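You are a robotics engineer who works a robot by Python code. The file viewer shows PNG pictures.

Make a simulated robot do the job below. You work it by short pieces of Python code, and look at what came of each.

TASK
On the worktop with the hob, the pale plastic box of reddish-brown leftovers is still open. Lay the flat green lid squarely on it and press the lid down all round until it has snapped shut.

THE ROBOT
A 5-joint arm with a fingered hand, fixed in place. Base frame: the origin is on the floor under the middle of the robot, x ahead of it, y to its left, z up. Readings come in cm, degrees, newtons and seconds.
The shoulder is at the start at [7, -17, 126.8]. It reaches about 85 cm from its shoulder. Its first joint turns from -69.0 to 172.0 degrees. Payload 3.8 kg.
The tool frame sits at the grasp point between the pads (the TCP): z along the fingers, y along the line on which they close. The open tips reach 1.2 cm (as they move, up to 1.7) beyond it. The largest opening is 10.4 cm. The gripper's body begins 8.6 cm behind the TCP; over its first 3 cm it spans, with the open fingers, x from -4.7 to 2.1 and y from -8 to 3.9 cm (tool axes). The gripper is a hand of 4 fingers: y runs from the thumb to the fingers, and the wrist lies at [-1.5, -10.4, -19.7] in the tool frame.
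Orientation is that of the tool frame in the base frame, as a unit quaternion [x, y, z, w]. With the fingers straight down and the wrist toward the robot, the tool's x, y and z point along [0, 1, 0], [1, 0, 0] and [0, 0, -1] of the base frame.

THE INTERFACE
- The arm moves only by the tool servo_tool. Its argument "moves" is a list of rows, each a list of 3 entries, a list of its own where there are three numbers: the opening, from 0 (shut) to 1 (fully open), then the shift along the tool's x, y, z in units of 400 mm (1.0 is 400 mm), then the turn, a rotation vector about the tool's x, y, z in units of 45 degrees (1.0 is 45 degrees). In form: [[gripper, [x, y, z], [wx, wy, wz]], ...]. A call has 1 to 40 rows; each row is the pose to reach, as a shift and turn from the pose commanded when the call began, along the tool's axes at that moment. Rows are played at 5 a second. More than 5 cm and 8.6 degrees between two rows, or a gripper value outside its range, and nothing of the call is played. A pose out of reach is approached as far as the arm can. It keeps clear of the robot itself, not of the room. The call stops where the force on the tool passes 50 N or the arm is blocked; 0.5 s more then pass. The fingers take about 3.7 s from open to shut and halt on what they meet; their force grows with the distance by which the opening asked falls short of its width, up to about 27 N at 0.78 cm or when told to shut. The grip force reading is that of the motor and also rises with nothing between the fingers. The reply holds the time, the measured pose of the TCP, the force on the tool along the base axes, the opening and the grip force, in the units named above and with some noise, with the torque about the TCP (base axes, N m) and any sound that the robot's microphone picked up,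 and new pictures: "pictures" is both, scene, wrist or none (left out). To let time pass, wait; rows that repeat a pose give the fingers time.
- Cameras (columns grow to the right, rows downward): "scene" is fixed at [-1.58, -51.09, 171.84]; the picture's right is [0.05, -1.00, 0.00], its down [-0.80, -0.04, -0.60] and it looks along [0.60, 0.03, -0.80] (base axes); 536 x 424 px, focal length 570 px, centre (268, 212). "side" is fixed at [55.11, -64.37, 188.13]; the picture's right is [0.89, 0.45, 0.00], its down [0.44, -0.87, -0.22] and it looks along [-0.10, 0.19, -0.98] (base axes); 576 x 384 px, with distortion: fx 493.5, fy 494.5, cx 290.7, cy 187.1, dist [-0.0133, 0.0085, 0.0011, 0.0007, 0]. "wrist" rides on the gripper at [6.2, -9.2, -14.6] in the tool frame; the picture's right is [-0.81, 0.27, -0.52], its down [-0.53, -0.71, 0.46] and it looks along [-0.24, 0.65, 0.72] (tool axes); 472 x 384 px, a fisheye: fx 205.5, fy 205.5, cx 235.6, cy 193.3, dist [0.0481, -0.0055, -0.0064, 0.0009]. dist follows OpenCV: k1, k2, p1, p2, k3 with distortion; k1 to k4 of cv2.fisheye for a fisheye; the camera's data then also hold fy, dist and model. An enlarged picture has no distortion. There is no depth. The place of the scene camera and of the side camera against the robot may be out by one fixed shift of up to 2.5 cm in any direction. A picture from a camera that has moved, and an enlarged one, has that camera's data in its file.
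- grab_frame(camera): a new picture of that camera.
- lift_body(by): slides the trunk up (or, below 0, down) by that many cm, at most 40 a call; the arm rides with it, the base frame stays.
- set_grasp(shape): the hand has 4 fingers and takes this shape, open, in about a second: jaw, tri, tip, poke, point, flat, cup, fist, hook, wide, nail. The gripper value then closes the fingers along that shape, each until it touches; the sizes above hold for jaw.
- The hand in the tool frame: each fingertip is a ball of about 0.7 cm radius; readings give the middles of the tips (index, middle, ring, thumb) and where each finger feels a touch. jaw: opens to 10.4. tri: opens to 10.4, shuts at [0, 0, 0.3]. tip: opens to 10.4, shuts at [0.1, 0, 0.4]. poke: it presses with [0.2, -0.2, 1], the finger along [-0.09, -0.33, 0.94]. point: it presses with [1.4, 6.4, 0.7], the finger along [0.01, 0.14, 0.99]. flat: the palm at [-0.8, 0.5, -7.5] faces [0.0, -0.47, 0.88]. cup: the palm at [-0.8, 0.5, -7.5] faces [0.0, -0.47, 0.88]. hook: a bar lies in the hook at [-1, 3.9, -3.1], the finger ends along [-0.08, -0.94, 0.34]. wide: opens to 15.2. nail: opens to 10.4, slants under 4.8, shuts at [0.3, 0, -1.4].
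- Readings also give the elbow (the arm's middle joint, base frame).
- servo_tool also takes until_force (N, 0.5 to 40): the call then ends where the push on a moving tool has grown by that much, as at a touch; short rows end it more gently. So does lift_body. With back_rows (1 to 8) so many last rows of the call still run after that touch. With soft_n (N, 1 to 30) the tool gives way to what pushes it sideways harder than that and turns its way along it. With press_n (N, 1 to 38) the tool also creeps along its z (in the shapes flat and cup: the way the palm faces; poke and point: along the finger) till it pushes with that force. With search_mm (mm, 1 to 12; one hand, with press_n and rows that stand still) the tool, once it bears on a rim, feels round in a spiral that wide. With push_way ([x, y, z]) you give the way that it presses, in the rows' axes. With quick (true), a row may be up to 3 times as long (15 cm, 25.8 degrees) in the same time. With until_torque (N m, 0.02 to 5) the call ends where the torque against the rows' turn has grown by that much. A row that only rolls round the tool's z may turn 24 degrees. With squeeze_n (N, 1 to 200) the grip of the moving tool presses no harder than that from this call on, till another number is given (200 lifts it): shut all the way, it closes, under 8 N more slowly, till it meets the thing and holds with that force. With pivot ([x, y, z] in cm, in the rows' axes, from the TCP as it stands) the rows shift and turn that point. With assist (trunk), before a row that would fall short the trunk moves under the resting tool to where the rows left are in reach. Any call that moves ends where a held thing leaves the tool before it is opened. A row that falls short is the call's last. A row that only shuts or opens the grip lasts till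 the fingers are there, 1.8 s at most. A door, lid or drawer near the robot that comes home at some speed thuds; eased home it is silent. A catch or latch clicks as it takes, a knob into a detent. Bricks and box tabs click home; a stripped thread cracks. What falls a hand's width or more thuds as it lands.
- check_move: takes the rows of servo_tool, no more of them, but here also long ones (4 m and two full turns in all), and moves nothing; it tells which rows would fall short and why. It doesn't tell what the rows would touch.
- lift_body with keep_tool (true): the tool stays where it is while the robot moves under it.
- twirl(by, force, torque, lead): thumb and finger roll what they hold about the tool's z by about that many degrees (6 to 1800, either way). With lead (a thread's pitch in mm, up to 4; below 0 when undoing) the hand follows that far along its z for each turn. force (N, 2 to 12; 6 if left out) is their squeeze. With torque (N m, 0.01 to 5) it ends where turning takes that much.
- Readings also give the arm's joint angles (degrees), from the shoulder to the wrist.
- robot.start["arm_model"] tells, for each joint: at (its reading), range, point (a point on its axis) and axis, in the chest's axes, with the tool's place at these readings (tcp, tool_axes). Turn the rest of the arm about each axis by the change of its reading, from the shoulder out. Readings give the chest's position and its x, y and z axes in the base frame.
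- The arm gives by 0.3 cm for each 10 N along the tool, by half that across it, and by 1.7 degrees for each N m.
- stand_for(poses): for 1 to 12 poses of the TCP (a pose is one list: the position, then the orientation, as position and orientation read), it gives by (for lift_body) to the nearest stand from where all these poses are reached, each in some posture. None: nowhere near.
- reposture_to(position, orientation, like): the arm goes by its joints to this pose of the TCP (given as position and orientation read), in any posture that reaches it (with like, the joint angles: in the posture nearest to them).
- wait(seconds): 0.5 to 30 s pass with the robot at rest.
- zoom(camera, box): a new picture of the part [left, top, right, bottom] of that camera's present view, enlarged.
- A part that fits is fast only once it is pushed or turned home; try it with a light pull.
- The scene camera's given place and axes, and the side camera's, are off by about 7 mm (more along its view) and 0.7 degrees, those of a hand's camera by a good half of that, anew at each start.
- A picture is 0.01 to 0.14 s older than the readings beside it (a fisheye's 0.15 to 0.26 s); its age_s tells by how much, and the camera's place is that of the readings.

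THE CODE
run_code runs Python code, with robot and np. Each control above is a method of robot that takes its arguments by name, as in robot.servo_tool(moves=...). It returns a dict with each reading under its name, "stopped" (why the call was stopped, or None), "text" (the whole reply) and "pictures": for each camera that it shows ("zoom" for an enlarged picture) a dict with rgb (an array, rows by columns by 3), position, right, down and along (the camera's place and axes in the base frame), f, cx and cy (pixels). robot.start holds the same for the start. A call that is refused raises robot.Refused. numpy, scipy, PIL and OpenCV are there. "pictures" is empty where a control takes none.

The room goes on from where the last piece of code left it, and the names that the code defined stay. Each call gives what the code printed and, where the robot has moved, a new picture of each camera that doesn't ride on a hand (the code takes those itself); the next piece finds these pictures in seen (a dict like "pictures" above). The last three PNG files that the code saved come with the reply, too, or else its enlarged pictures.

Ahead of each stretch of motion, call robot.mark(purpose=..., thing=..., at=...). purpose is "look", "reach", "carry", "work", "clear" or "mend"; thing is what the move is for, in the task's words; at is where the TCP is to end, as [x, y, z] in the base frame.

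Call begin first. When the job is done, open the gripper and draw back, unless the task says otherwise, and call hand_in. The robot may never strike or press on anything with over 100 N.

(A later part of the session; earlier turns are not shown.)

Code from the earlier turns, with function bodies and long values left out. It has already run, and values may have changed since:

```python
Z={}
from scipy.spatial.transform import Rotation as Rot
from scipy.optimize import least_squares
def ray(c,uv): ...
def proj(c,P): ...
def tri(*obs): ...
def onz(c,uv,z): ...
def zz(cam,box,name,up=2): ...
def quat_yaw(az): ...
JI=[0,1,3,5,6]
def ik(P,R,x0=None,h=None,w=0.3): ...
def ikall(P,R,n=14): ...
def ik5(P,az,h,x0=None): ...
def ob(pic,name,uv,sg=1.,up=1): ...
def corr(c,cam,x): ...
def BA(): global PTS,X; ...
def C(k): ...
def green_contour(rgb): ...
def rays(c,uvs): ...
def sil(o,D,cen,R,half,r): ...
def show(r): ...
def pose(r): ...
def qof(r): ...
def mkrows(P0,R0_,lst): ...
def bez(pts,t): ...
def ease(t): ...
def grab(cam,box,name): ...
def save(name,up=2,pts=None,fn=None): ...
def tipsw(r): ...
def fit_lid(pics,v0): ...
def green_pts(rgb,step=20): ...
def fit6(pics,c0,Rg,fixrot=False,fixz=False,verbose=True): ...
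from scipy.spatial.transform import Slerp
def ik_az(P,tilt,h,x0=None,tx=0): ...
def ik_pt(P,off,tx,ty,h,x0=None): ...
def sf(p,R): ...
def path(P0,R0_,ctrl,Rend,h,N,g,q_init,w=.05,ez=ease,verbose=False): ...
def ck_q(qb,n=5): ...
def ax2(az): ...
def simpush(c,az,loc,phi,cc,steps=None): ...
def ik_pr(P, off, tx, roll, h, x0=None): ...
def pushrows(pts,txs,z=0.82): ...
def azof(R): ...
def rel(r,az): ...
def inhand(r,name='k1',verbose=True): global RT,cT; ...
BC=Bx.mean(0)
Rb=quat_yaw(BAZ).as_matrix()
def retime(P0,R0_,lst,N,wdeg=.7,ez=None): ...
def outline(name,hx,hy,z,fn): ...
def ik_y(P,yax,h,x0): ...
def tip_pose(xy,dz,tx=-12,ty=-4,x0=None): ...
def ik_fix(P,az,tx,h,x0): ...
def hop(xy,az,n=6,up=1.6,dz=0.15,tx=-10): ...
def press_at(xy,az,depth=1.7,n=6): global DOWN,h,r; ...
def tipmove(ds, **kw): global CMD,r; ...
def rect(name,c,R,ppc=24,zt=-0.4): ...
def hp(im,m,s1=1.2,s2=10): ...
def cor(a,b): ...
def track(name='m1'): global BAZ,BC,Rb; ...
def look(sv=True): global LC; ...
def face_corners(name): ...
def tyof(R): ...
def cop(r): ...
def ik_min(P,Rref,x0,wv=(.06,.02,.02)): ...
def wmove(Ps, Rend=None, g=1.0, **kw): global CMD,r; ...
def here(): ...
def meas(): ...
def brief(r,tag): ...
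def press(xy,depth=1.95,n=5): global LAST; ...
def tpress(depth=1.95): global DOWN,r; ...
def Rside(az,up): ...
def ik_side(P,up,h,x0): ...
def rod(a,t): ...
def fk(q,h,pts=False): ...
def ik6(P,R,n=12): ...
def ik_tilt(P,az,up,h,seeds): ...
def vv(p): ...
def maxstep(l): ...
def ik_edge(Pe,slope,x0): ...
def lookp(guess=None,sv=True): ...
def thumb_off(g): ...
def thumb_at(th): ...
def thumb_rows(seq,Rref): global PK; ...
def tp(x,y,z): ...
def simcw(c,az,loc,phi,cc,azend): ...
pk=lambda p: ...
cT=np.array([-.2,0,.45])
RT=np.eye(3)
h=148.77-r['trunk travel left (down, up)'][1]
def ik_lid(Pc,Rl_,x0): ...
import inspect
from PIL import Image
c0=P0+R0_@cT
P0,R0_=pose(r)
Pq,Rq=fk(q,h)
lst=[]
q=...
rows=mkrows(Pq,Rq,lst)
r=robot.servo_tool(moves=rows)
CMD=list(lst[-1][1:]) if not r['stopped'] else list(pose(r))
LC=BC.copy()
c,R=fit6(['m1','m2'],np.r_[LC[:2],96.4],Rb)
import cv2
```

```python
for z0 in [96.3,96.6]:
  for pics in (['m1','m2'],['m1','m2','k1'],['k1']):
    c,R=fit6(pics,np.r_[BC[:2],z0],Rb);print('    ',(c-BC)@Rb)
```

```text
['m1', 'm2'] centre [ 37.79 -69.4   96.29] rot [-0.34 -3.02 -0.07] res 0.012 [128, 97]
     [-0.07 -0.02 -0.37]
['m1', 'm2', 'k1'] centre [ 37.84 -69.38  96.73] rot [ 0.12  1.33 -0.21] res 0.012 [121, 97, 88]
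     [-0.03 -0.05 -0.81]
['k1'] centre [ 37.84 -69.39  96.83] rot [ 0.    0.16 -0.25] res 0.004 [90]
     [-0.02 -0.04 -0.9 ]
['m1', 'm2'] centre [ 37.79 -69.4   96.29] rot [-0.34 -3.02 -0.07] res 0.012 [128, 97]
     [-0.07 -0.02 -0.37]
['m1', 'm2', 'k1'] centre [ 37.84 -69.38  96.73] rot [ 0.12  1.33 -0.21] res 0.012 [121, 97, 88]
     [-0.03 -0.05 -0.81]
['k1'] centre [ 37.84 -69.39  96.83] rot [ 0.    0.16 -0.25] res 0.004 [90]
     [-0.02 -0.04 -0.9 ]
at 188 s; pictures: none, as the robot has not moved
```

```python
PK=np.array([0.26,0.02,0.32])
q0=qof(r)[0]
def pt(xy,z=97.6):
    P=BC+Rb@[xy[0],xy[1],0];P[2]=z;return P
q,e=ik_fix(pt((5,-3.1)),-88,-10,145.5,q0);R=fk(q,145.5)[1];print('good down in tool',R.T@[0,0,-1],q)
for hh in [148.47,147,145.5,144]:
  for xy in [(5,-3.1),(5,3.1),(-5,3.1),(-5,-3.1),(0,0),(0,3.5),(0,-3.5),(-5,0)]:
    out=[]
    for az in [-100,-94,-88,-82,-76]:
        q,e=ik_fix(pt(xy),az,-10,hh,q0);R=fk(q,hh)[1]
        q2,e2=ik_fix(pt(xy,96.1),az,-10,hh,q);R2=fk(q2,hh)[1]
        out.append('%d:%5.1f/%5.1f el%3.0f%s'%(az,np.degrees((R.T@[0,0,-1])[0]),np.degrees((R2.T@[0,0,-1])[0]),q2[2],'' if e2<.01 else '!'))
    print(hh,xy,' | '.join(out))
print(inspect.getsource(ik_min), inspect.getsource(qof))
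```

```text
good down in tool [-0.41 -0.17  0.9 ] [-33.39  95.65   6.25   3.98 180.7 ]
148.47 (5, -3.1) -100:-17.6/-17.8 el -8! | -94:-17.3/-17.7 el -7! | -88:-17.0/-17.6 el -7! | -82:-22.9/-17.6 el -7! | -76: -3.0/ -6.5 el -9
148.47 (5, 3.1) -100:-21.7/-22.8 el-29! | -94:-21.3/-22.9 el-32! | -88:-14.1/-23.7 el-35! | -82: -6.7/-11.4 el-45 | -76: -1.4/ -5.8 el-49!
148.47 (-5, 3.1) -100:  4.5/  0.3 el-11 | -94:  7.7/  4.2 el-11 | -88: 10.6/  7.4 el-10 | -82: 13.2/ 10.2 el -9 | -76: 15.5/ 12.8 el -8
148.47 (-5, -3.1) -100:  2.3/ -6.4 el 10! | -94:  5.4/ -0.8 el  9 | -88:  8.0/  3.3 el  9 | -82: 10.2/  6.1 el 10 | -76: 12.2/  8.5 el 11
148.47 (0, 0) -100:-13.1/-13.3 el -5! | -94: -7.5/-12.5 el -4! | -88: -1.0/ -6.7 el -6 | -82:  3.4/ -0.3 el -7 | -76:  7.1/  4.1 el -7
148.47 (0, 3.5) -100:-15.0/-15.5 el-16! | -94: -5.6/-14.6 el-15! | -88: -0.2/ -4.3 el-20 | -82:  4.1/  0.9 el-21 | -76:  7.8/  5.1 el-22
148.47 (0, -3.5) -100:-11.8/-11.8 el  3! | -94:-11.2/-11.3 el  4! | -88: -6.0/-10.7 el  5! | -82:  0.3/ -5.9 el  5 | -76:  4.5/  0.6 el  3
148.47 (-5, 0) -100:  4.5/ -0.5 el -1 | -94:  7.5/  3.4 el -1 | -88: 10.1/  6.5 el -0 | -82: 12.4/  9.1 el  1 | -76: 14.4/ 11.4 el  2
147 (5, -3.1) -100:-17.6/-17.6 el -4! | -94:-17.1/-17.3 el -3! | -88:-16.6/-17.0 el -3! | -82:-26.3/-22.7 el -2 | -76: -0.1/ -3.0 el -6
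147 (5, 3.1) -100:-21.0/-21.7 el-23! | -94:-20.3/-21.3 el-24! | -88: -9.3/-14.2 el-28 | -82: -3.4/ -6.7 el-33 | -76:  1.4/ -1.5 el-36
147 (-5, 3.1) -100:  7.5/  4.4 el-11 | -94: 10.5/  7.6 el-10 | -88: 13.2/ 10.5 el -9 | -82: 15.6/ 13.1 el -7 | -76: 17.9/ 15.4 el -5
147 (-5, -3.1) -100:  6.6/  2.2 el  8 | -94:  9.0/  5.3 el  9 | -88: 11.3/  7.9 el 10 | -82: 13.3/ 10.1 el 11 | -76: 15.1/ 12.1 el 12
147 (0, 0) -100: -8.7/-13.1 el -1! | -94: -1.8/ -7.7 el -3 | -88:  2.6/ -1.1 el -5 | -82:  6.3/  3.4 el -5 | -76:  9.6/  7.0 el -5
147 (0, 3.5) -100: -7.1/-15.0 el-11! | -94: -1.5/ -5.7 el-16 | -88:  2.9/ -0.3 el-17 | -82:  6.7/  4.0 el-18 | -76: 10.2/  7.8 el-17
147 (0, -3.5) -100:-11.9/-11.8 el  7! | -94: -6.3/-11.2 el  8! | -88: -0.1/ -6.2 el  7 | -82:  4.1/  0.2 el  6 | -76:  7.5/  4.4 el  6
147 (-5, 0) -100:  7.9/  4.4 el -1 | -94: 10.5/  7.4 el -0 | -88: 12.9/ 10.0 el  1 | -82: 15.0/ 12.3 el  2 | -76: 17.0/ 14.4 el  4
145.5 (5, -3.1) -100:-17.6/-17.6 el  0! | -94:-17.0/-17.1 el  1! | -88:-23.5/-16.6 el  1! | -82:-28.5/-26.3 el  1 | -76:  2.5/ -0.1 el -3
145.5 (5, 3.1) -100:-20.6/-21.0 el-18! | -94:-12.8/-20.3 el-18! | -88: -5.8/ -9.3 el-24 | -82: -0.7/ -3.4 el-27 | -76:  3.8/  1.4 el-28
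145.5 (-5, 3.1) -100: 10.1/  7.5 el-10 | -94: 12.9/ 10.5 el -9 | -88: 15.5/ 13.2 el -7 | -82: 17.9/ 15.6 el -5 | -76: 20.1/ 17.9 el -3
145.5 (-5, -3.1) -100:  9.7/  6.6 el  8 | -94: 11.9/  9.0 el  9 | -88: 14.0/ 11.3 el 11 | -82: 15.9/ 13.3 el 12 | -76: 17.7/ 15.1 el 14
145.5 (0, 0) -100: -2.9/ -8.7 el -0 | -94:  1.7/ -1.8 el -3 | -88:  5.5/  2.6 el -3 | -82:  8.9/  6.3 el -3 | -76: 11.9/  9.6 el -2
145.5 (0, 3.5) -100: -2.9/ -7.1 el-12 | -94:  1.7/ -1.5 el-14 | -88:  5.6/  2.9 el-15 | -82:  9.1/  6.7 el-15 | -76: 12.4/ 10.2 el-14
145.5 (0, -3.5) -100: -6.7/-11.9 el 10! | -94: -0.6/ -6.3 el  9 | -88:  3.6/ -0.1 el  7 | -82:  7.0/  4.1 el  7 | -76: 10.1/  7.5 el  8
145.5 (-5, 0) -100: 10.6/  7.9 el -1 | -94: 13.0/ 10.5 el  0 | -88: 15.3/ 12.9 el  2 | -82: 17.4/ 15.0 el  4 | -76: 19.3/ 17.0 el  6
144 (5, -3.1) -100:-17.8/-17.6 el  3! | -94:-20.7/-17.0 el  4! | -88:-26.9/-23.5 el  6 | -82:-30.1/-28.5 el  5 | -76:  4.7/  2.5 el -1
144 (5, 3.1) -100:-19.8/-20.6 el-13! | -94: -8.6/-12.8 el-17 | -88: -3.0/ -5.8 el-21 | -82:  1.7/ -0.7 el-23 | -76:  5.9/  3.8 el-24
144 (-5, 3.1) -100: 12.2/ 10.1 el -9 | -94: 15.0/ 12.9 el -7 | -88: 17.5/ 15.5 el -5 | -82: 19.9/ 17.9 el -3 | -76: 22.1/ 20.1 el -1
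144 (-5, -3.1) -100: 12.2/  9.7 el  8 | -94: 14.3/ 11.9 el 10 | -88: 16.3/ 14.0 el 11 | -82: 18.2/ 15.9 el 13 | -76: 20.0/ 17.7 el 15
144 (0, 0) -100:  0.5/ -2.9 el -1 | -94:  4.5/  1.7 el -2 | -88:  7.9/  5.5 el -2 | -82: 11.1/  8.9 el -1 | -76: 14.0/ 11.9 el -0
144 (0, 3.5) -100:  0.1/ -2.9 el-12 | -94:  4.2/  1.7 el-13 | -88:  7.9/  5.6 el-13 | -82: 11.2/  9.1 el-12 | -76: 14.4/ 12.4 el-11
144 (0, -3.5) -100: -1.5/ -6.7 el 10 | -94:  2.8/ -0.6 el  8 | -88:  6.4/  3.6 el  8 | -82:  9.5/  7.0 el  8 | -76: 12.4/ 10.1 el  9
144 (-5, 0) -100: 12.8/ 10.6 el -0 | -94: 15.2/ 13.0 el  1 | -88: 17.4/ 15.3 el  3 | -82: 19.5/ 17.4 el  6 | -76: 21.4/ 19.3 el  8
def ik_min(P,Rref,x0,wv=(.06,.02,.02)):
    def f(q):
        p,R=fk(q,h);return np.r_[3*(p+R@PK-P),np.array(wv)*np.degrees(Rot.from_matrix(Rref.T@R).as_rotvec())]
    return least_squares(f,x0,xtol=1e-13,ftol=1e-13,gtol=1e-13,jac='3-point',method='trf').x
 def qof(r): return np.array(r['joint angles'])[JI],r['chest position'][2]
at 188 s; pictures: none, as the robot has not moved
```

```python
FD=np.array([-0.09,-0.33,0.94]);FD/=np.linalg.norm(FD)
def ik_dir(P,d,hh,x0):
    def f(q):
        p,R=fk(q,hh);return np.r_[10*(p+R@PK-P),20*(R@d-[0,0,-1])]
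    o=least_squares(f,x0,xtol=1e-13,ftol=1e-13,gtol=1e-13,jac='3-point');return o.x
print(JI,q0,[(j['range']) for j in robot.start['arm_model']['joints']] if 'joints' in robot.start['arm_model'] else robot.start['arm_model'])
for hh in [148.47,147,145.5,144,142]:
  for d in [FD,np.array([-.09,-.24,.967])]:
   print('h',hh,d)
   for xy in [(5,-3.1),(5,3.1),(-5,3.1),(-5,-3.1),(0,0)]:
    q=ik_dir(pt(xy,96.5),d,hh,q0);P,R=fk(q,hh)
    print('   ',xy,q.round(1),'down',R.T@[0,0,-1],'az',round(azof(R),1),'err',np.linalg.norm(P+R@PK-pt(xy,96.5)).round(2))
```

```text
[0, 1, 3, 5, 6] [ 26.9  45.4  36.  -69.   74.8] {'at': [57.84, -0.34, 0.0, 94.48, 0.0, -115.17, 0.13], 'range': [[-66.0, 170.0], [-23.0, 147.0], [0.0, 0.0], [2.0, 144.0], [0.0, 0.0], [-115.0, 115.0], [-172.0, 172.0]], 'point': [[6.99, -10.03, 0.01], [6.99, -16.94, 0.01], [15.61, -16.88, -5.41], [37.31, -16.74, -15.55], [44.15, -16.73, -8.9], [53.1, -16.73, 8.17], [56.42, -16.7, 3.79]], 'axis': [[0.0, -1.0, 0.0001], [-0.5322, -0.0001, -0.8466], [0.0, 0.0, 0.0], [0.0051, -1.0, -0.0031], [0.0, 0.0, 0.0], [0.0051, -1.0, -0.0031], [0.604, 0.0055, -0.797]], 'slides': [False, False, False, False, False, False, False], 'tcp': [63.6, -15.11, -11.51], 'tool_axes': [[-0.0032, 1.0, 0.0045], [1.0, 0.0032, 0.0028], [0.0028, 0.0045, -1.0]]}
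h 148.47 [-0.09 -0.33  0.94]
    (5, -3.1) [-30.4  92.8  -8.1  30.8 142.3] down [-0.09 -0.33  0.94] az -51.2 err 0.0
    (5, 3.1) [-14.1  91.8 -33.   37.5 136.6] down [-0.09 -0.33  0.94] az -61.0 err 0.0
    (-5, 3.1) [-46.4 100.6 -15.   54.6 151.9] down [-0.09 -0.33  0.94] az -42.5 err 0.0
    (-5, -3.1) [-53.8 101.7  -5.8  61.6 147.3] down [-0.09 -0.33  0.94] az -27.0 err 0.0
    (0, 0) [-40.2  97.6  -7.9  39.3 149.4] down [-0.09 -0.33  0.94] az -48.2 err 0.0
h 148.47 [-0.09 -0.24  0.97]
    (5, -3.1) [-25.9  91.3  -6.   13.3 147.3] down [-0.09 -0.24  0.97] az -65.2 err 0.0
    (5, 3.1) [ -8.9  91.1 -34.3  25.4 139.2] down [-0.09 -0.24  0.97] az -71.3 err 0.0
    (-5, 3.1) [-41.   98.    0.6   3.6 171.1] down [-0.09 -0.24  0.97] az -82.3 err 0.0
    (-5, -3.1) [-57.3 103.8   5.7  39.8 159. ] down [-0.09 -0.24  0.97] az -40.8 err 0.0
    (0, 0) [-35.   95.4  -1.5  10.4 158.8] down [-0.09 -0.24  0.97] az -71.2 err 0.0
h 147 [-0.09 -0.33  0.94]
    (5, -3.1) [-32.9  94.6  -3.   26.6 145.5] down [-0.09 -0.33  0.94] az -52.3 err 0.0
    (5, 3.1) [-19.6  93.6 -23.   30.5 141.6] down [-0.09 -0.33  0.94] az -62.1 err 0.0
    (-5, 3.1) [-49.7 103.1 -12.5  56.1 154. ] down [-0.09 -0.33  0.94] az -39.7 err 0.0
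    (-5, -3.1) [-52.  101.1  19.   -2.3 174.8] down [-0.08 -0.23  0.97] az -74.0 err 0.01
    (0, 0) [-43.6 100.1  -3.5  37.2 152.8] down [-0.09 -0.33  0.94] az -47.8 err 0.0
h 147 [-0.09 -0.24  0.97]
    (5, -3.1) [-27.   92.4  -1.6   7.7 150.2] down [-0.09 -0.24  0.97] az -68.0 err 0.0
    (5, 3.1) [-13.3  92.4 -24.8  17.1 144.2] down [-0.09 -0.24  0.97] az -74.1 err 0.0
    (-5, 3.1) [-35.8  97.    1.7 -10.9 175.1] down [-0.09 -0.24  0.97] az -95.4 err 0.0
    (-5, -3.1) [-52.  101.1  19.   -2.4 175.5] down [-0.09 -0.23  0.97] az -74.6 err 0.0
    (0, 0) [-35.   96.2   2.5   2.4 162.5] down [-0.09 -0.24  0.97] az -76.6 err 0.0
h 145.5 [-0.09 -0.33  0.94]
    (5, -3.1) [-35.   96.5   1.8  22.  148.7] down [-0.09 -0.33  0.94] az -53.9 err 0.0
    (5, 3.1) [-23.1  95.3 -16.   24.4 145.6] down [-0.09 -0.33  0.94] az -63.8 err 0.0
    (-5, 3.1) [-48.  102.8   8.9   1.1 176.1] down [-0.09 -0.28  0.96] az -79.6 err 0.0
    (-5, -3.1) [-51.9 102.   22.2  -9.2 178.2] down [-0.08 -0.25  0.97] az -78.7 err 0.01
    (0, 0) [-46.8 102.8   0.4  35.8 156.3] down [-0.09 -0.33  0.94] az -47.1 err 0.0
h 145.5 [-0.09 -0.24  0.97]
    (5, -3.1) [-27.6  93.5   2.2   1.9 152.9] down [-0.09 -0.24  0.97] az -71.3 err 0.0
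    (5, 3.1) [-15.6  93.5 -18.6  10.3 147.8] down [-0.09 -0.24  0.97] az -77.1 err 0.0
    (-5, 3.1) [-56.4 107.5   3.5  30.  171. ] down [-0.09 -0.27  0.96] az -56.1 err 0.0
    (-5, -3.1) [-57.7 105.6  22.    2.  178.4] down [-0.09 -0.24  0.97] az -68.9 err 0.0
    (0, 0) [-33.8  96.6   5.3  -6.1 165.6] down [-0.09 -0.24  0.97] az -83.0 err 0.0
h 144 [-0.09 -0.33  0.94]
    (5, -3.1) [-36.7  98.2   6.1  16.9 152. ] down [-0.09 -0.33  0.94] az -56.1 err 0.0
    (5, 3.1) [-25.4  96.8 -10.3  18.5 149.1] down [-0.09 -0.33  0.94] az -66.2 err 0.0
    (-5, 3.1) [-48.7 104.   12.3  -4.9 179.1] down [-0.09 -0.3   0.95] az -83.2 err 0.0
    (-5, -3.1) [-52.6 103.4  25.2 -14.  180.9] down [-0.08 -0.27  0.96] az -81.3 err 0.0
    (0, 0) [-50.2 105.8   3.4  35.6 159.7] down [-0.09 -0.33  0.94] az -45.7 err 0.0
h 144 [-0.09 -0.24  0.97]
    (5, -3.1) [-27.5  94.3   5.3  -4.  155.3] down [-0.09 -0.24  0.97] az -74.8 err 0.0
    (5, 3.1) [-16.6  94.5 -14.    4.1 150.7] down [-0.09 -0.24  0.97] az -80.3 err 0.0
    (-5, 3.1) [-60.8 111.4   4.2  35.4 173.2] down [-0.09 -0.26  0.96] az -50.9 err 0.0
    (-5, -3.1) [-63.9 111.2  24.2   7.2 182.7] down [-0.09 -0.24  0.97] az -63.2 err 0.0
    (0, 0) [-31.7  96.7   7.1 -14.1 168. ] down [-0.09 -0.24  0.97] az -89.3 err 0.0
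h 142 [-0.09 -0.33  0.94]
    (5, -3.1) [-37.8 100.1  11.4   8.7 156.3] down [-0.09 -0.33  0.94] az -60.6 err 0.0
    (5, 3.1) [-27.   98.5  -4.3  10.2 153.2] down [-0.09 -0.33  0.94] az -70.4 err 0.0
    (-5, 3.1) [-56.1 109.3  17.   -2.2 184.4] down [-0.09 -0.33  0.94] az -78.2 err 0.0
    (-5, -3.1) [-54.1 105.7  28.9 -18.8 184.2] down [-0.09 -0.3   0.95] az -83.3 err 0.0
    (0, 0) [-50.1 106.9  14.4   9.7 170.4] down [-0.09 -0.32  0.94] az -63.5 err 0.0
h 142 [-0.09 -0.24  0.97]
    (5, -3.1) [-26.6  95.2   8.7 -11.7 158. ] down [-0.09 -0.24  0.97] az -79.8 err 0.0
    (5, 3.1) [-16.9  95.6  -9.4  -3.4 153.6] down [-0.09 -0.24  0.97] az -84.6 err 0.0
    (-5, 3.1) [-67.5 117.3   9.6  30.5 183.3] down [-0.09 -0.24  0.97] az -53.4 err 0.0
    (-5, -3.1) [-71.1 118.5  27.6   7.5 191.7] down [-0.09 -0.24  0.97] az -61.7 err 0.0
    (0, 0) [-28.6  96.9   8.4 -23.1 170.2] down [-0.09 -0.24  0.97] az -96.7 err 0.0
at 188 s; pictures: none, as the robot has not moved
```

```python
LO=np.array([-20,-23,16,-115,-172.]);HI=np.array([170,80,144,115,130.])
def ik_dir(P,d,hh,x0,w=20):
    def f(q):
        p,R=fk(q,hh);return np.r_[10*(p+R@PK-P),w*(R@d-[0,0,-1])]
    o=least_squares(f,np.clip(x0,LO+.01,HI-.01),bounds=(LO,HI),xtol=1e-13,ftol=1e-13,gtol=1e-13,jac='3-point');return o.x
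for hh in [148.47,147,145.5,144,142]:
  for d in [FD,np.array([-.09,-.2,.976])]:
   print('h',hh,d)
   for xy in [(5,-3.1),(5,3.1),(-5,3.1),(-5,-3.1),(0,0)]:
    q=ik_dir(pt(xy,96.5),d,hh,q0);P,R=fk(q,hh)
    print('   ',xy,q.round(1),'down',R.T@[0,0,-1],'az',round(azof(R),1),'err',np.linalg.norm(P+R@PK-pt(xy,96.5)).round(2))
```

```text
h 148.47 [-0.09 -0.33  0.94]
    (5, -3.1) [-20.   80.   16.  -36.  -46.4] down [-0.22  0.91  0.35] az 141.1 err 10.85
    (5, 3.1) [-20.   80.   16.  -36.4 -42.9] down [-0.19  0.92  0.35] az 135.2 err 16.46
    (-5, 3.1) [-20.   80.   16.  -52.8 -44.1] down [-0.41  0.82  0.41] az 141.5 err 16.4
    (-5, -3.1) [-20.   80.   16.  -54.7 -50.8] down [-0.48  0.76  0.44] az 147.4 err 10.84
    (0, 0) [-20.   80.   16.  -44.8 -44.8] down [-0.31  0.87  0.39] az 141.3 err 13.26
h 148.47 [-0.09 -0.2   0.98]
    (5, -3.1) [-20.   80.   16.  -35.9 -46. ] down [-0.21  0.91  0.35] az 140.2 err 10.85
    (5, 3.1) [-20.   80.   16.  -36.4 -42.7] down [-0.19  0.92  0.35] az 134.9 err 16.46
    (-5, 3.1) [-20.   80.   16.  -52.7 -43.8] down [-0.41  0.82  0.41] az 141.2 err 16.4
    (-5, -3.1) [-20.   80.   16.  -54.5 -49.7] down [-0.47  0.77  0.44] az 146.5 err 10.83
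    (0, 0) [-20.   80.   16.  -44.7 -44.4] down [-0.31  0.87  0.39] az 140.8 err 13.26
h 147 [-0.09 -0.33  0.94]
    (5, -3.1) [-20.   80.   16.  -35.4 -44.8] down [-0.2   0.92  0.35] az 138.0 err 10.2
    (5, 3.1) [-20.   80.   16.  -36.2 -42.6] down [-0.18  0.92  0.35] az 134.5 err 16.05
    (-5, 3.1) [-20.   80.   16.  -53.1 -43.7] down [-0.41  0.82  0.41] az 141.1 err 15.96
    (-5, -3.1) [-20.   80.   16.  -54.6 -47.8] down [-0.46  0.78  0.43] az 144.9 err 10.15
    (0, 0) [-20.   80.   16.  -44.7 -44.1] down [-0.31  0.87  0.39] az 140.4 err 12.74
h 147 [-0.09 -0.2   0.98]
    (5, -3.1) [-20.   80.   16.  -35.4 -44.4] down [-0.19  0.92  0.35] az 137.4 err 10.2
    (5, 3.1) [-20.   80.   16.  -36.1 -42.5] down [-0.18  0.92  0.35] az 134.3 err 16.05
    (-5, 3.1) [-20.   80.   16.  -53.  -43.4] down [-0.41  0.82  0.41] az 140.8 err 15.96
    (-5, -3.1) [-20.   80.   16.  -54.4 -47.1] down [-0.45  0.79  0.42] az 144.3 err 10.15
    (0, 0) [-20.   80.   16.  -44.7 -43.7] down [-0.3   0.87  0.39] az 139.9 err 12.74
h 145.5 [-0.09 -0.33  0.94]
    (5, -3.1) [-20.   80.   16.  -35.  -43.8] down [-0.18  0.92  0.34] az 136.0 err 9.72
    (5, 3.1) [-20.   80.   16.  -35.9 -42.4] down [-0.18  0.92  0.34] az 134.0 err 15.75
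    (-5, 3.1) [-20.   80.   16.  -53.5 -43.4] down [-0.41  0.82  0.41] az 140.8 err 15.64
    (-5, -3.1) [-20.   80.   16.  -54.8 -46.2] down [-0.45  0.79  0.42] az 143.5 err 9.63
    (0, 0) [-20.   80.   16.  -44.8 -43.5] down [-0.3   0.87  0.38] az 139.7 err 12.38
h 145.5 [-0.09 -0.2   0.98]
    (5, -3.1) [-20.   80.   16.  -34.9 -43.6] down [-0.18  0.92  0.34] az 135.6 err 9.72
    (5, 3.1) [-20.   80.   16.  -35.9 -42.3] down [-0.18  0.92  0.34] az 133.7 err 15.75
    (-5, 3.1) [-20.   80.   16.  -53.4 -43.1] down [-0.41  0.82  0.41] az 140.6 err 15.64
    (-5, -3.1) [-20.   80.   16.  -54.6 -45.6] down [-0.44  0.79  0.42] az 142.9 err 9.63
    (0, 0) [-20.   80.   16.  -44.7 -43.3] down [-0.3   0.87  0.38] az 139.4 err 12.38
h 144 [-0.09 -0.33  0.94]
    (5, -3.1) [-20.   80.   16.  -34.6 -43.2] down [-0.17  0.93  0.34] az 134.6 err 9.46
    (5, 3.1) [-20.   80.   16.  -35.7 -42.2] down [-0.17  0.92  0.34] az 133.5 err 15.6
    (-5, 3.1) [-20.   80.   16.  -53.9 -43.1] down [-0.42  0.81  0.41] az 140.6 err 15.46
    (-5, -3.1) [-20.   80.   16.  -55.1 -45.2] down [-0.45  0.79  0.42] az 142.6 err 9.32
    (0, 0) [-20.   80.   16.  -44.8 -43.2] down [-0.3   0.87  0.38] az 139.3 err 12.2
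h 144 [-0.09 -0.2   0.98]
    (5, -3.1) [-20.   80.   16.  -34.5 -43. ] down [-0.17  0.93  0.34] az 134.3 err 9.46
    (5, 3.1) [-20.   80.   16.  -35.6 -42.1] down [-0.17  0.92  0.34] az 133.3 err 15.6
    (-5, 3.1) [-20.   80.   16.  -53.8 -42.9] down [-0.41  0.82  0.4 ] az 140.4 err 15.46
    (-5, -3.1) [-20.   80.   16.  -55.  -44.7] down [-0.44  0.8   0.41] az 142.1 err 9.32
    (0, 0) [-20.   80.   16.  -44.7 -43. ] down [-0.3   0.87  0.38] az 138.9 err 12.19
h 142 [-0.09 -0.33  0.94]
    (5, -3.1) [-19.5  80.   16.  -34.9 -42.8] down [-0.16  0.93  0.34] az 133.1 err 9.47
    (5, 3.1) [-20.   80.   16.  -35.3 -42. ] down [-0.17  0.93  0.34] az 132.9 err 15.62
    (-5, 3.1) [-20.   80.   16.  -54.5 -42.9] down [-0.42  0.81  0.41] az 140.4 err 15.43
    (-5, -3.1) [-20.   80.   16.  -55.7 -44.3] down [-0.45  0.79  0.41] az 141.8 err 9.27
    (0, 0) [-20.   80.   16.  -44.9 -42.8] down [-0.3   0.87  0.38] az 138.8 err 12.23
h 142 [-0.09 -0.2   0.98]
    (5, -3.1) [-19.5  80.   16.  -34.9 -42.6] down [-0.16  0.93  0.34] az 132.8 err 9.47
    (5, 3.1) [-20.   80.   16.  -35.3 -41.9] down [-0.17  0.93  0.34] az 132.7 err 15.62
    (-5, 3.1) [-20.   80.   16.  -54.4 -42.6] down [-0.42  0.81  0.4 ] az 140.2 err 15.43
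    (-5, -3.1) [-20.   80.   16.  -55.7 -43.9] down [-0.44  0.8   0.41] az 141.5 err 9.26
    (0, 0) [-20.   80.   16.  -44.9 -42.6] down [-0.3   0.87  0.38] az 138.6 err 12.23
at 188 s; pictures: none, as the robot has not moved
```

```python
q0=np.array(robot.start['arm_model']['at'])[JI]
qc=qof(r)[0];print(fk(qc,h)[0],pose(r)[0])
for hh in [148.47,147,145.5,144,142]:
  for d in [FD,np.array([-.09,-.2,.976])]:
   print('h',hh,d)
   for xy in [(5,-3.1),(5,3.1),(-5,3.1),(-5,-3.1),(0,0)]:
    q=ik_dir(pt(xy,96.5),d,hh,qc);P,R=fk(q,hh)
    print('   ',xy,q.round(1),'down',R.T@[0,0,-1],'az',round(azof(R),1),'err',np.linalg.norm(P+R@PK-pt(xy,96.5)).round(2))
q,e=ik_fix(pt((5,-3.1))+[-.46,-1.7,0],-88,-10,145.5,qc);R=fk(q,145.5)[1];print('good down in tool',R.T@[0,0,-1],q)
```

```text
[ 37.8  -69.41 100.18] [ 38.02 -69.39 100.09]
h 148.47 [-0.09 -0.33  0.94]
    (5, -3.1) [  0.5  47.1  50.4 -15.3  67.6] down [-0.09 -0.33  0.94] az -51.2 err 0.0
    (5, 3.1) [16.8 46.1 25.5 -8.7 62. ] down [-0.09 -0.33  0.94] az -61.0 err 0.0
    (-5, 3.1) [-15.5  54.9  43.5   8.4  77.2] down [-0.09 -0.33  0.94] az -42.5 err 0.0
    (-5, -3.1) [-20.   53.8  73.9 -42.9  96.4] down [-0.08 -0.21  0.97] az -70.6 err 0.01
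    (0, 0) [-9.3 51.9 50.6 -6.8 74.8] down [-0.09 -0.33  0.94] az -48.2 err 0.0
h 148.47 [-0.09 -0.2   0.98]
    (5, -3.1) [  8.2  44.6  51.4 -39.3  74.5] down [-0.09 -0.2   0.98] az -71.6 err 0.0
    (5, 3.1) [ 26.8  44.9  19.3 -22.9  63.8] down [-0.09 -0.2   0.98] az -75.2 err 0.0
    (-5, 3.1) [  1.1  48.7  53.3 -57.9  99.4] down [-0.09 -0.2   0.98] az -100.7 err 0.0
    (-5, -3.1) [-14.   50.7  73.3 -55.7 100.2] down [-0.09 -0.2   0.98] az -84.2 err 0.0
    (0, 0) [  1.3  47.8  55.4 -46.1  86.9] down [-0.09 -0.2   0.98] az -82.1 err 0.0
h 147 [-0.09 -0.33  0.94]
    (5, -3.1) [ -2.   48.9  55.5 -19.6  70.8] down [-0.09 -0.33  0.94] az -52.3 err 0.0
    (5, 3.1) [ 11.3  47.9  35.4 -15.7  66.9] down [-0.09 -0.33  0.94] az -62.1 err 0.0
    (-5, 3.1) [-20.   57.7  61.7 -26.   94.9] down [-0.08 -0.27  0.96] az -64.8 err 0.0
    (-5, -3.1) [-20.   54.7  77.5 -50.6 100.4] down [-0.08 -0.23  0.97] az -76.1 err 0.01
    (0, 0) [-12.6  54.3  55.   -8.9  78.2] down [-0.09 -0.33  0.94] az -47.8 err 0.0
h 147 [-0.09 -0.2   0.98]
    (5, -3.1) [  7.5  45.6  55.4 -45.   77.2] down [-0.09 -0.2   0.98] az -74.7 err 0.0
    (5, 3.1) [ 21.6  46.1  30.4 -32.6  69.8] down [-0.09 -0.2   0.98] az -78.7 err 0.0
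    (-5, 3.1) [  4.4  48.7  53.3 -65.8 102. ] down [-0.09 -0.2   0.98] az -108.4 err 0.0
    (-5, -3.1) [ -7.2  48.7  72.8 -70.6 104.5] down [-0.09 -0.2   0.98] az -99.1 err 0.0
    (0, 0) [  2.1  48.3  58.2 -53.5  90. ] down [-0.09 -0.2   0.98] az -87.5 err 0.0
h 145.5 [-0.09 -0.33  0.94]
    (5, -3.1) [ -4.1  50.7  60.2 -24.2  74.1] down [-0.09 -0.33  0.94] az -53.9 err 0.0
    (5, 3.1) [  7.9  49.6  42.5 -21.7  70.9] down [-0.09 -0.33  0.94] az -63.8 err 0.0
    (-5, 3.1) [-17.1  57.   67.4 -45.1 101.4] down [-0.09 -0.28  0.96] az -79.6 err 0.0
    (-5, -3.1) [-20.   55.7  80.6 -57.1 103.6] down [-0.08 -0.25  0.97] az -80.4 err 0.01
    (0, 0) [-15.9  57.1  58.8 -10.4  81.6] down [-0.09 -0.33  0.94] az -47.1 err 0.0
h 145.5 [-0.09 -0.2   0.98]
    (5, -3.1) [  7.3  46.4  58.7 -50.7  79.7] down [-0.09 -0.2   0.98] az -78.2 err 0.0
    (5, 3.1) [ 19.5  47.1  36.6 -39.7  73.4] down [-0.09 -0.2   0.98] az -82.0 err 0.0
    (-5, 3.1) [  7.6  48.9  52.8 -72.3 104. ] down [-0.09 -0.2   0.98] az -114.9 err 0.0
    (-5, -3.1) [ -1.6  47.7  71.2 -80.6 107.5] down [-0.09 -0.2   0.98] az -109.7 err 0.0
    (0, 0) [  3.6  48.7  60.1 -60.6  92.5] down [-0.09 -0.2   0.98] az -93.1 err 0.0
h 144 [-0.09 -0.33  0.94]
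    (5, -3.1) [ -5.7  52.5  64.6 -29.2  77.3] down [-0.09 -0.33  0.94] az -56.1 err 0.0
    (5, 3.1) [  5.5  51.1  48.2 -27.7  74.4] down [-0.09 -0.33  0.94] az -66.2 err 0.0
    (-5, 3.1) [-17.8  58.3  70.8 -51.1 104.5] down [-0.09 -0.3   0.95] az -83.2 err 0.0
    (-5, -3.1) [-20.   56.7  83.3 -62.7 106. ] down [-0.08 -0.27  0.96] az -83.8 err 0.0
    (0, 0) [-19.3  60.   61.9 -10.5  85. ] down [-0.09 -0.33  0.94] az -45.7 err 0.0
h 144 [-0.09 -0.2   0.98]
    (5, -3.1) [  7.7  47.2  61.5 -56.3  81.9] down [-0.09 -0.2   0.98] az -81.7 err 0.0
    (5, 3.1) [ 18.5  47.9  41.1 -45.8  76.2] down [-0.09 -0.2   0.98] az -85.3 err 0.0
    (-5, 3.1) [ 10.5  49.1  52.2 -77.8 105.5] down [-0.09 -0.2   0.98] az -120.4 err 0.0
    (-5, -3.1) [  3.   47.2  69.3 -88.1 109.8] down [-0.09 -0.2   0.98] az -118.1 err 0.0
    (0, 0) [  5.5  49.   61.3 -67.   94.5] down [-0.09 -0.2   0.98] az -98.3 err 0.0
h 142 [-0.09 -0.33  0.94]
    (5, -3.1) [ -6.8  54.4  69.9 -37.4  81.6] down [-0.09 -0.33  0.94] az -60.6 err 0.0
    (5, 3.1) [  3.9  52.8  54.2 -36.   78.5] down [-0.09 -0.33  0.94] az -70.4 err 0.0
    (-5, 3.1) [-13.1  57.4  72.8 -64.5 106.4] down [-0.09 -0.33  0.94] az -93.9 err 0.0
    (-5, -3.1) [-20.   58.1  86.6 -69.1 108.7] down [-0.09 -0.3   0.95] az -87.4 err 0.0
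    (0, 0) [-19.2  61.2  72.9 -36.4  95.7] down [-0.09 -0.32  0.94] az -63.5 err 0.0
h 142 [-0.09 -0.2   0.98]
    (5, -3.1) [  8.8  48.   64.3 -63.3  84.2] down [-0.09 -0.2   0.98] az -86.4 err 0.0
    (5, 3.1) [ 18.4  49.   45.5 -53.   79. ] down [-0.09 -0.2   0.98] az -89.5 err 0.0
    (-5, 3.1) [ 13.9  49.7  51.6 -83.8 106.9] down [-0.09 -0.2   0.98] az -126.5 err 0.0
    (-5, -3.1) [  8.3  47.1  66.8 -95.8 112.3] down [-0.09 -0.2   0.98] az -127.1 err 0.0
    (0, 0) [  8.2  49.5  62.3 -74.4  96.5] down [-0.09 -0.2   0.98] az -104.5 err 0.0
good down in tool [-0.11 -0.17  0.98] [ 12.14  46.64  54.56 -56.22  83.7 ]
at 188 s; pictures: none, as the robot has not moved
```

```python
DD=np.array([-.09,-.21,.973]);DD/=np.linalg.norm(DD)
robot.mark(purpose='reach',thing='first corner of the flat green lid',at=list(map(float,pt((-5,3.1),98.4))))
r=robot.set_grasp(shape='poke');brief(r,'poke')
P0,R0_=pose(r);q=ik_min(P0+R0_@PK,R0_,qof(r)[0]);Pq,Rq=fk(q,h);tp=Pq+Rq@PK
qe=ik_dir(pt((-5,3.1),98.2),DD,h,q);Re=fk(qe,h)[1];sl=Slerp([0,1],Rot.from_matrix([Rq,Re]))
lst=[];n=6
for i in range(1,n+1):
    t=ease(i/n);Pi=bez([tp,tp,pt((-5,3.1),99.8),pt((-5,3.1),98.2)],t)
    q=ik_min(Pi,sl(t).as_matrix(),q);lst.append((1.0,*fk(q,h)))
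rows=mkrows(Pq,Rq,lst);ck=robot.check_move(moves=rows)['text'];print(ck);assert ck.startswith('every')
r=robot.servo_tool(moves=rows);CMD=list(lst[-1][1:]) if not r['stopped'] else list(pose(r));brief(r,'over')
robot.mark(purpose='work',thing='press the flat green lid down',at=list(map(float,pt((-5,3.1),97.5))))
wmove([pt((-5,3.1),z) for z in [97.9,97.6,97.35,97.1,96.9,96.7,96.55,96.55,96.55]]);brief(r,'press');print(r['text'])
look();c,R=fit6(['m1','m2'],np.r_[BC[:2],96.5],Rb)
```

```text
poke 189.2 F [-0.8, 0.1, 0.8] pt [ 0.4  -0.06 -3.81] [-1.84 -7.31  0.12] None {}
every row is in reach
fingertips at the last pose, as now bent (base frame): [[32.0, -72.1, 98.2], [31.1, -69.8, 102.8], [29.7, -68.8, 103.0], [32.9, -70.7, 102.4]]
over 191.0 F [0.5, -0.2, -0.3] pt [-5.03  2.96 -2.28] [-12.26   5.07  -0.54] None {}
press 193.0 F [-4.6, 2.1, 21.9] pt [-5.01  3.08 -1.82] [-11.68   6.77  -0.69] None {'mean force': [-3.94, 1.32, 22.14]}
time_s: 193.0
position: [32.13, -71.45, 98.02]
orientation: [0.984, -0.134, 0.044, 0.109]
force: [-4.6, 2.1, 21.9]
mean force: [-3.94, 1.32, 22.14]
torque: [-0.09, 0.05, -0.03]
opening: 0.03
gripper_force: 0.0
shape: poke
fingertips: [[0.14, -0.04, 0.27], [-0.87, -0.41, -4.7], [-2.52, -0.71, -5.45], [0.59, -0.32, -4.07]]
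touch: [[0.09, 0.45, 1.04], -, -, -]
joint angles: [2.8, 48.8, 0.0, 53.3, 0.0, -62.0, 102.5]
elbow: [11.0, -42.47, 126.13]
joints allow a turn about the tool's z of: [10.0, 0.0]
trunk travel left (down, up): [-93.7, 0.3]
chest position: [-0.35, 0.48, 148.35]
chest axes: [[1.0, -0.0001, 0.0023], [0.0001, 1.0, -0.0035], [-0.0023, 0.0035, 1.0]]
box moved [-0.02 -1.77  0.  ] 5.8
['m1', 'm2'] centre [ 37.85 -69.39  96.56] rot [ 0.01  0.12 -0.35] res 0.01 [105, 120]
   lid in box frame [-0.01 -0.05 -0.64]
['m1', 'm2'] centre [ 37.85 -69.39  96.56] rot [ 0.24  0.18 -0.37] res 0.008 [105, 120]
at 193 s; pictures: scene, side, m1.png, m2.png
```

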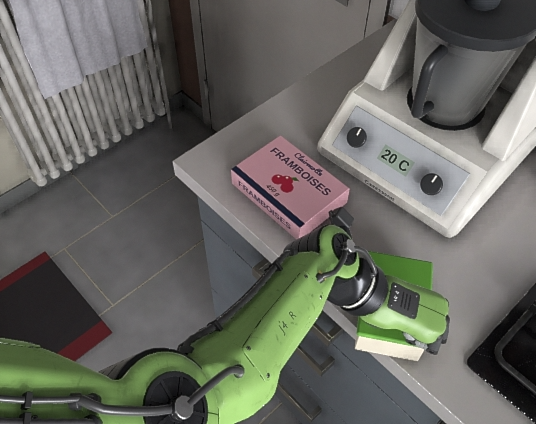

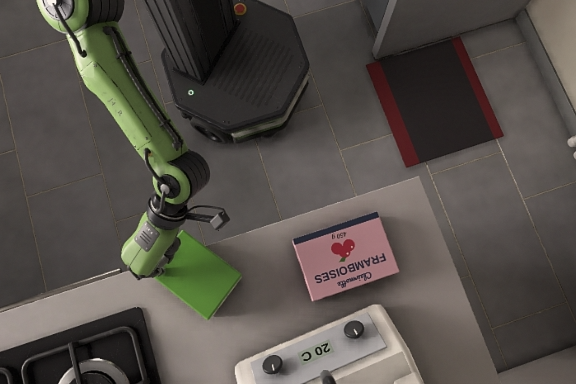

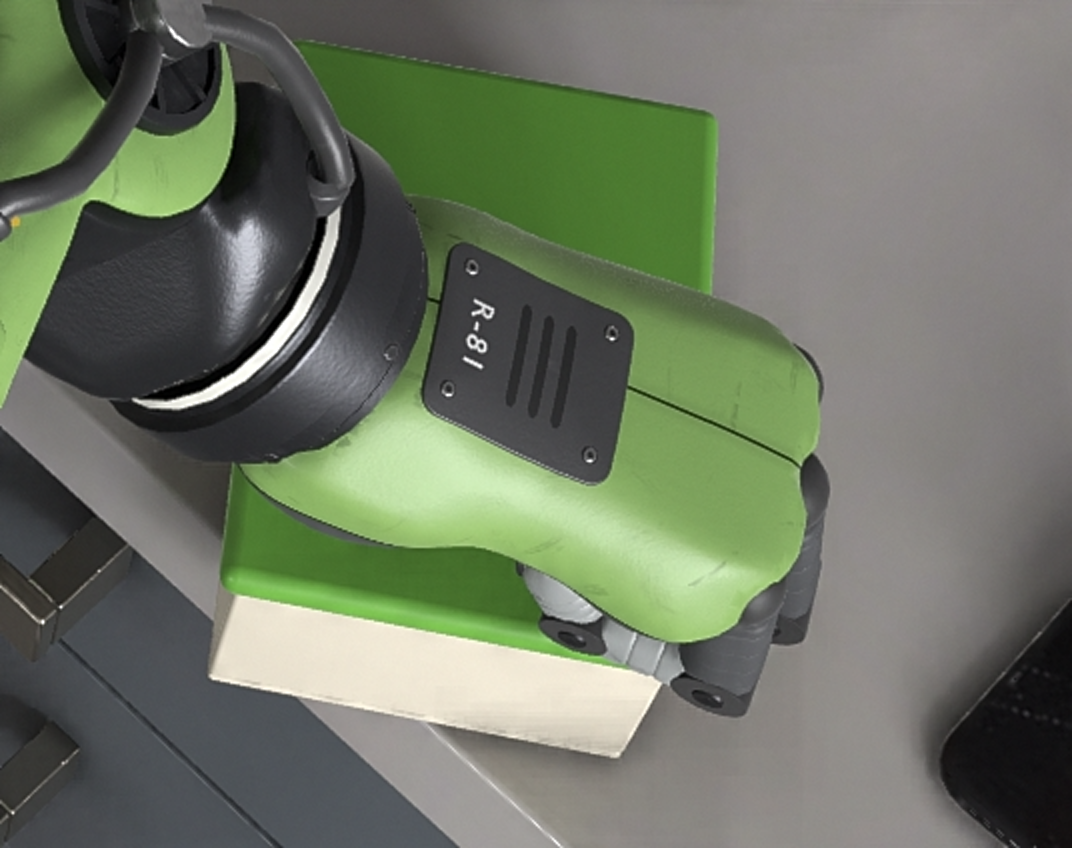

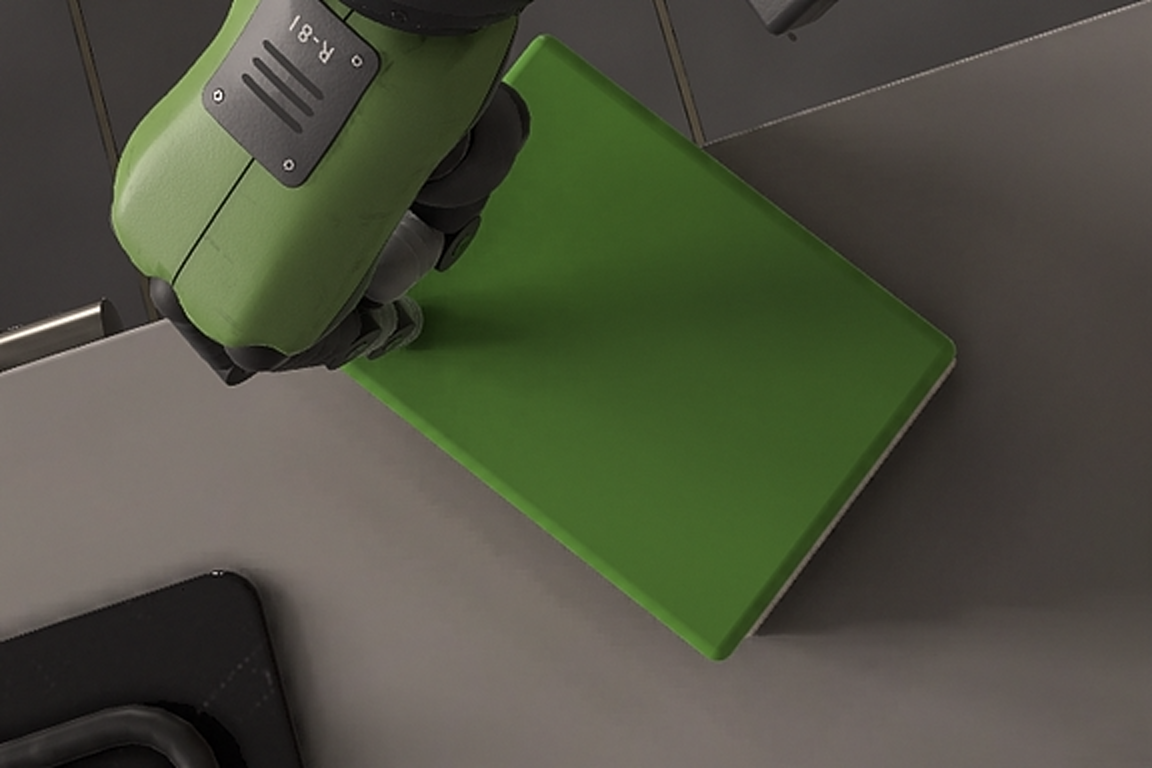

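```python
p=here()
wmove([p+np.array([-.2,.07,-.5])*t for t in [.25,.5,.75,1,1,1]]);brief(r,'press');print(r['fingertips'][0])
look(False);c,R=fit6(['m1','m2'],np.r_[BC[:2],96.5],Rb)
```

```text
press 194.7 F [-1.8, 1.8, 28.6] pt [-5.01  2.98 -1.85] [-11.64   7.1   -0.72] None {'mean force': [-2.04, 0.25, 30.02]}
[0.1, 0.03, 0.34]
box moved [-0.01 -1.78  0.  ] 5.89
['m1', 'm2'] centre [ 37.85 -69.4   96.56] rot [ 0.01  0.12 -0.27] res 0.011 [105, 120]
   lid in box frame [-0.02 -0.04 -0.64]
['m1', 'm2'] centre [ 37.86 -69.4   96.56] rot [ 0.29  0.19 -0.29] res 0.008 [105, 120]
at 195 s; pictures: scene, side, 529_zoom.png, 530_zoom.png
```

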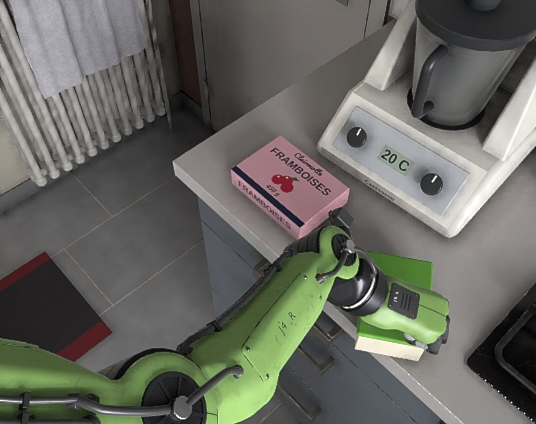

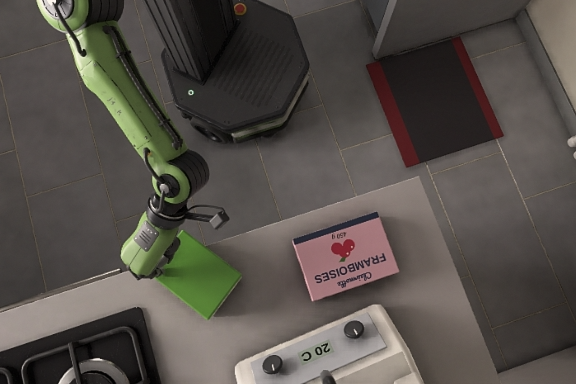

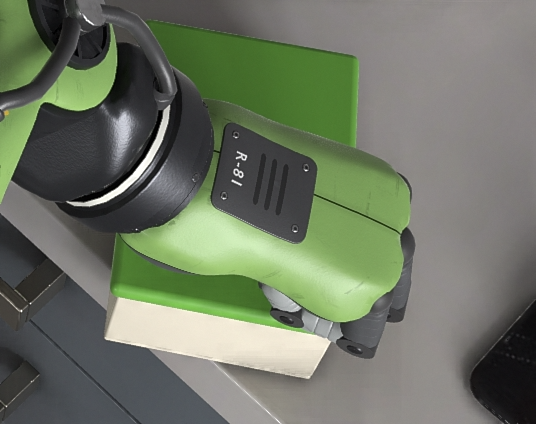

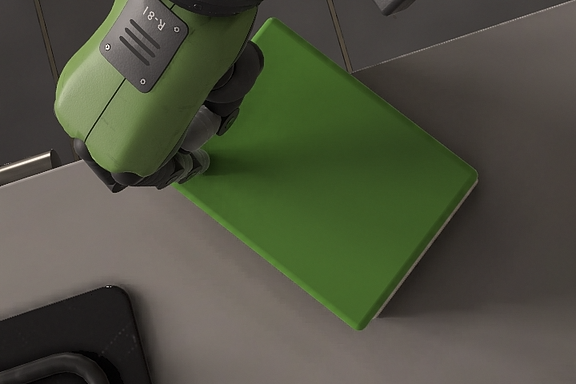

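```python
def hop2(xy,zend=98.2,n=7,unl=True):
    global r,CMD
    P0,R0_=CMD;q=ik_min(P0+R0_@PK,R0_,qof(r)[0]);Pq,Rq=fk(q,h);tp=Pq+Rq@PK;lst=[]
    if unl:
        top=tp-SH*(97.8-tp[2]);top[2]=97.9
        for t in [.33,.67,1]:
            q=ik_min(tp+(top-tp)*t,Rq,q);lst.append((1.0,*fk(q,h)))
        tp=top
    Rs=fk(q,h)[1];Pe=pt(xy,zend)
    Re=fk(ik_dir(Pe-[0,0,1.2],DD,h,q),h)[1];sl=Slerp([0,1],Rot.from_matrix([Rs,Re]))
    a=tp.copy();a[2]=99.8;b=Pe.copy();b[2]=max(99.8,zend)
    for i in range(1,n+1):
        t=ease(i/n);q=ik_min(bez([tp,a,b,Pe],t),sl(t*t*(3-2*t)).as_matrix(),q);lst.append((1.0,*fk(q,h)))
    rows=mkrows(Pq,Rq,lst);ck=robot.check_move(moves=rows)['text'];assert ck.startswith('every'),ck
    r=robot.servo_tool(moves=rows);CMD=list(lst[-1][1:]) if not r['stopped'] else list(pose(r));brief(r,'over')
SH=np.array([-.12,.04,0])
def press2(zend=96.3):
    p=here();zs=list(np.linspace(p[2],zend,8)[1:])+[zend]*2
    wmove([np.r_[p[:2],z]+SH*max(0,97.8-z) for z in zs]);brief(r,'press');print(r['fingertips'][0])
robot.mark(purpose='reach',thing='second corner of the flat green lid',at=list(map(float,pt((5,3.1),98.5))))
hop2((5,3.1),100.2,n=10)
r=robot.lift_body(by=-2);h=148.77-r['trunk travel left (down, up)'][1];CMD=list(pose(r));brief(r,'trunk');print(h,qof(r))
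robot.mark(purpose='work',thing='press the flat green lid down',at=list(map(float,pt((5,3.1),97.9))))
press2()
look();c,R=fit6(['m1','m2'],np.r_[BC[:2],96.5],Rb)
```

```text
over 198.4 F [-0.2, 0.9, -0.6] pt [ 4.89  3.09 -4.21] [-12.4    3.87  -0.42] None {}
trunk 199.3 F [0.4, 0.2, 0.1] pt [ 4.91  3.05 -2.24] [-12.29   3.88  -0.42] None {}
146.47 (array([ 17.2,  47.8,  41. , -42.7,  73.6]), 146.32)
press 201.2 F [-0.4, 0.2, 22.3] pt [ 4.89  2.95 -1.77] [-12.99   5.98  -0.68] None {'mean force': [-1.52, 0.84, 20.91]}
[0.21, 0.03, 0.24]
box moved [-0.   -1.77  0.  ] 5.8
['m1', 'm2'] centre [ 37.84 -69.38  96.59] rot [ 0.01 -0.01 -0.3 ] res 0.008 [132, 90]
   lid in box frame [-0.03 -0.05 -0.67]
['m1', 'm2'] centre [ 37.83 -69.39  96.51] rot [ 0.32 -0.93 -0.31] res 0.006 [132, 90]
at 201 s; pictures: scene, side, m1.png, m2.png
```

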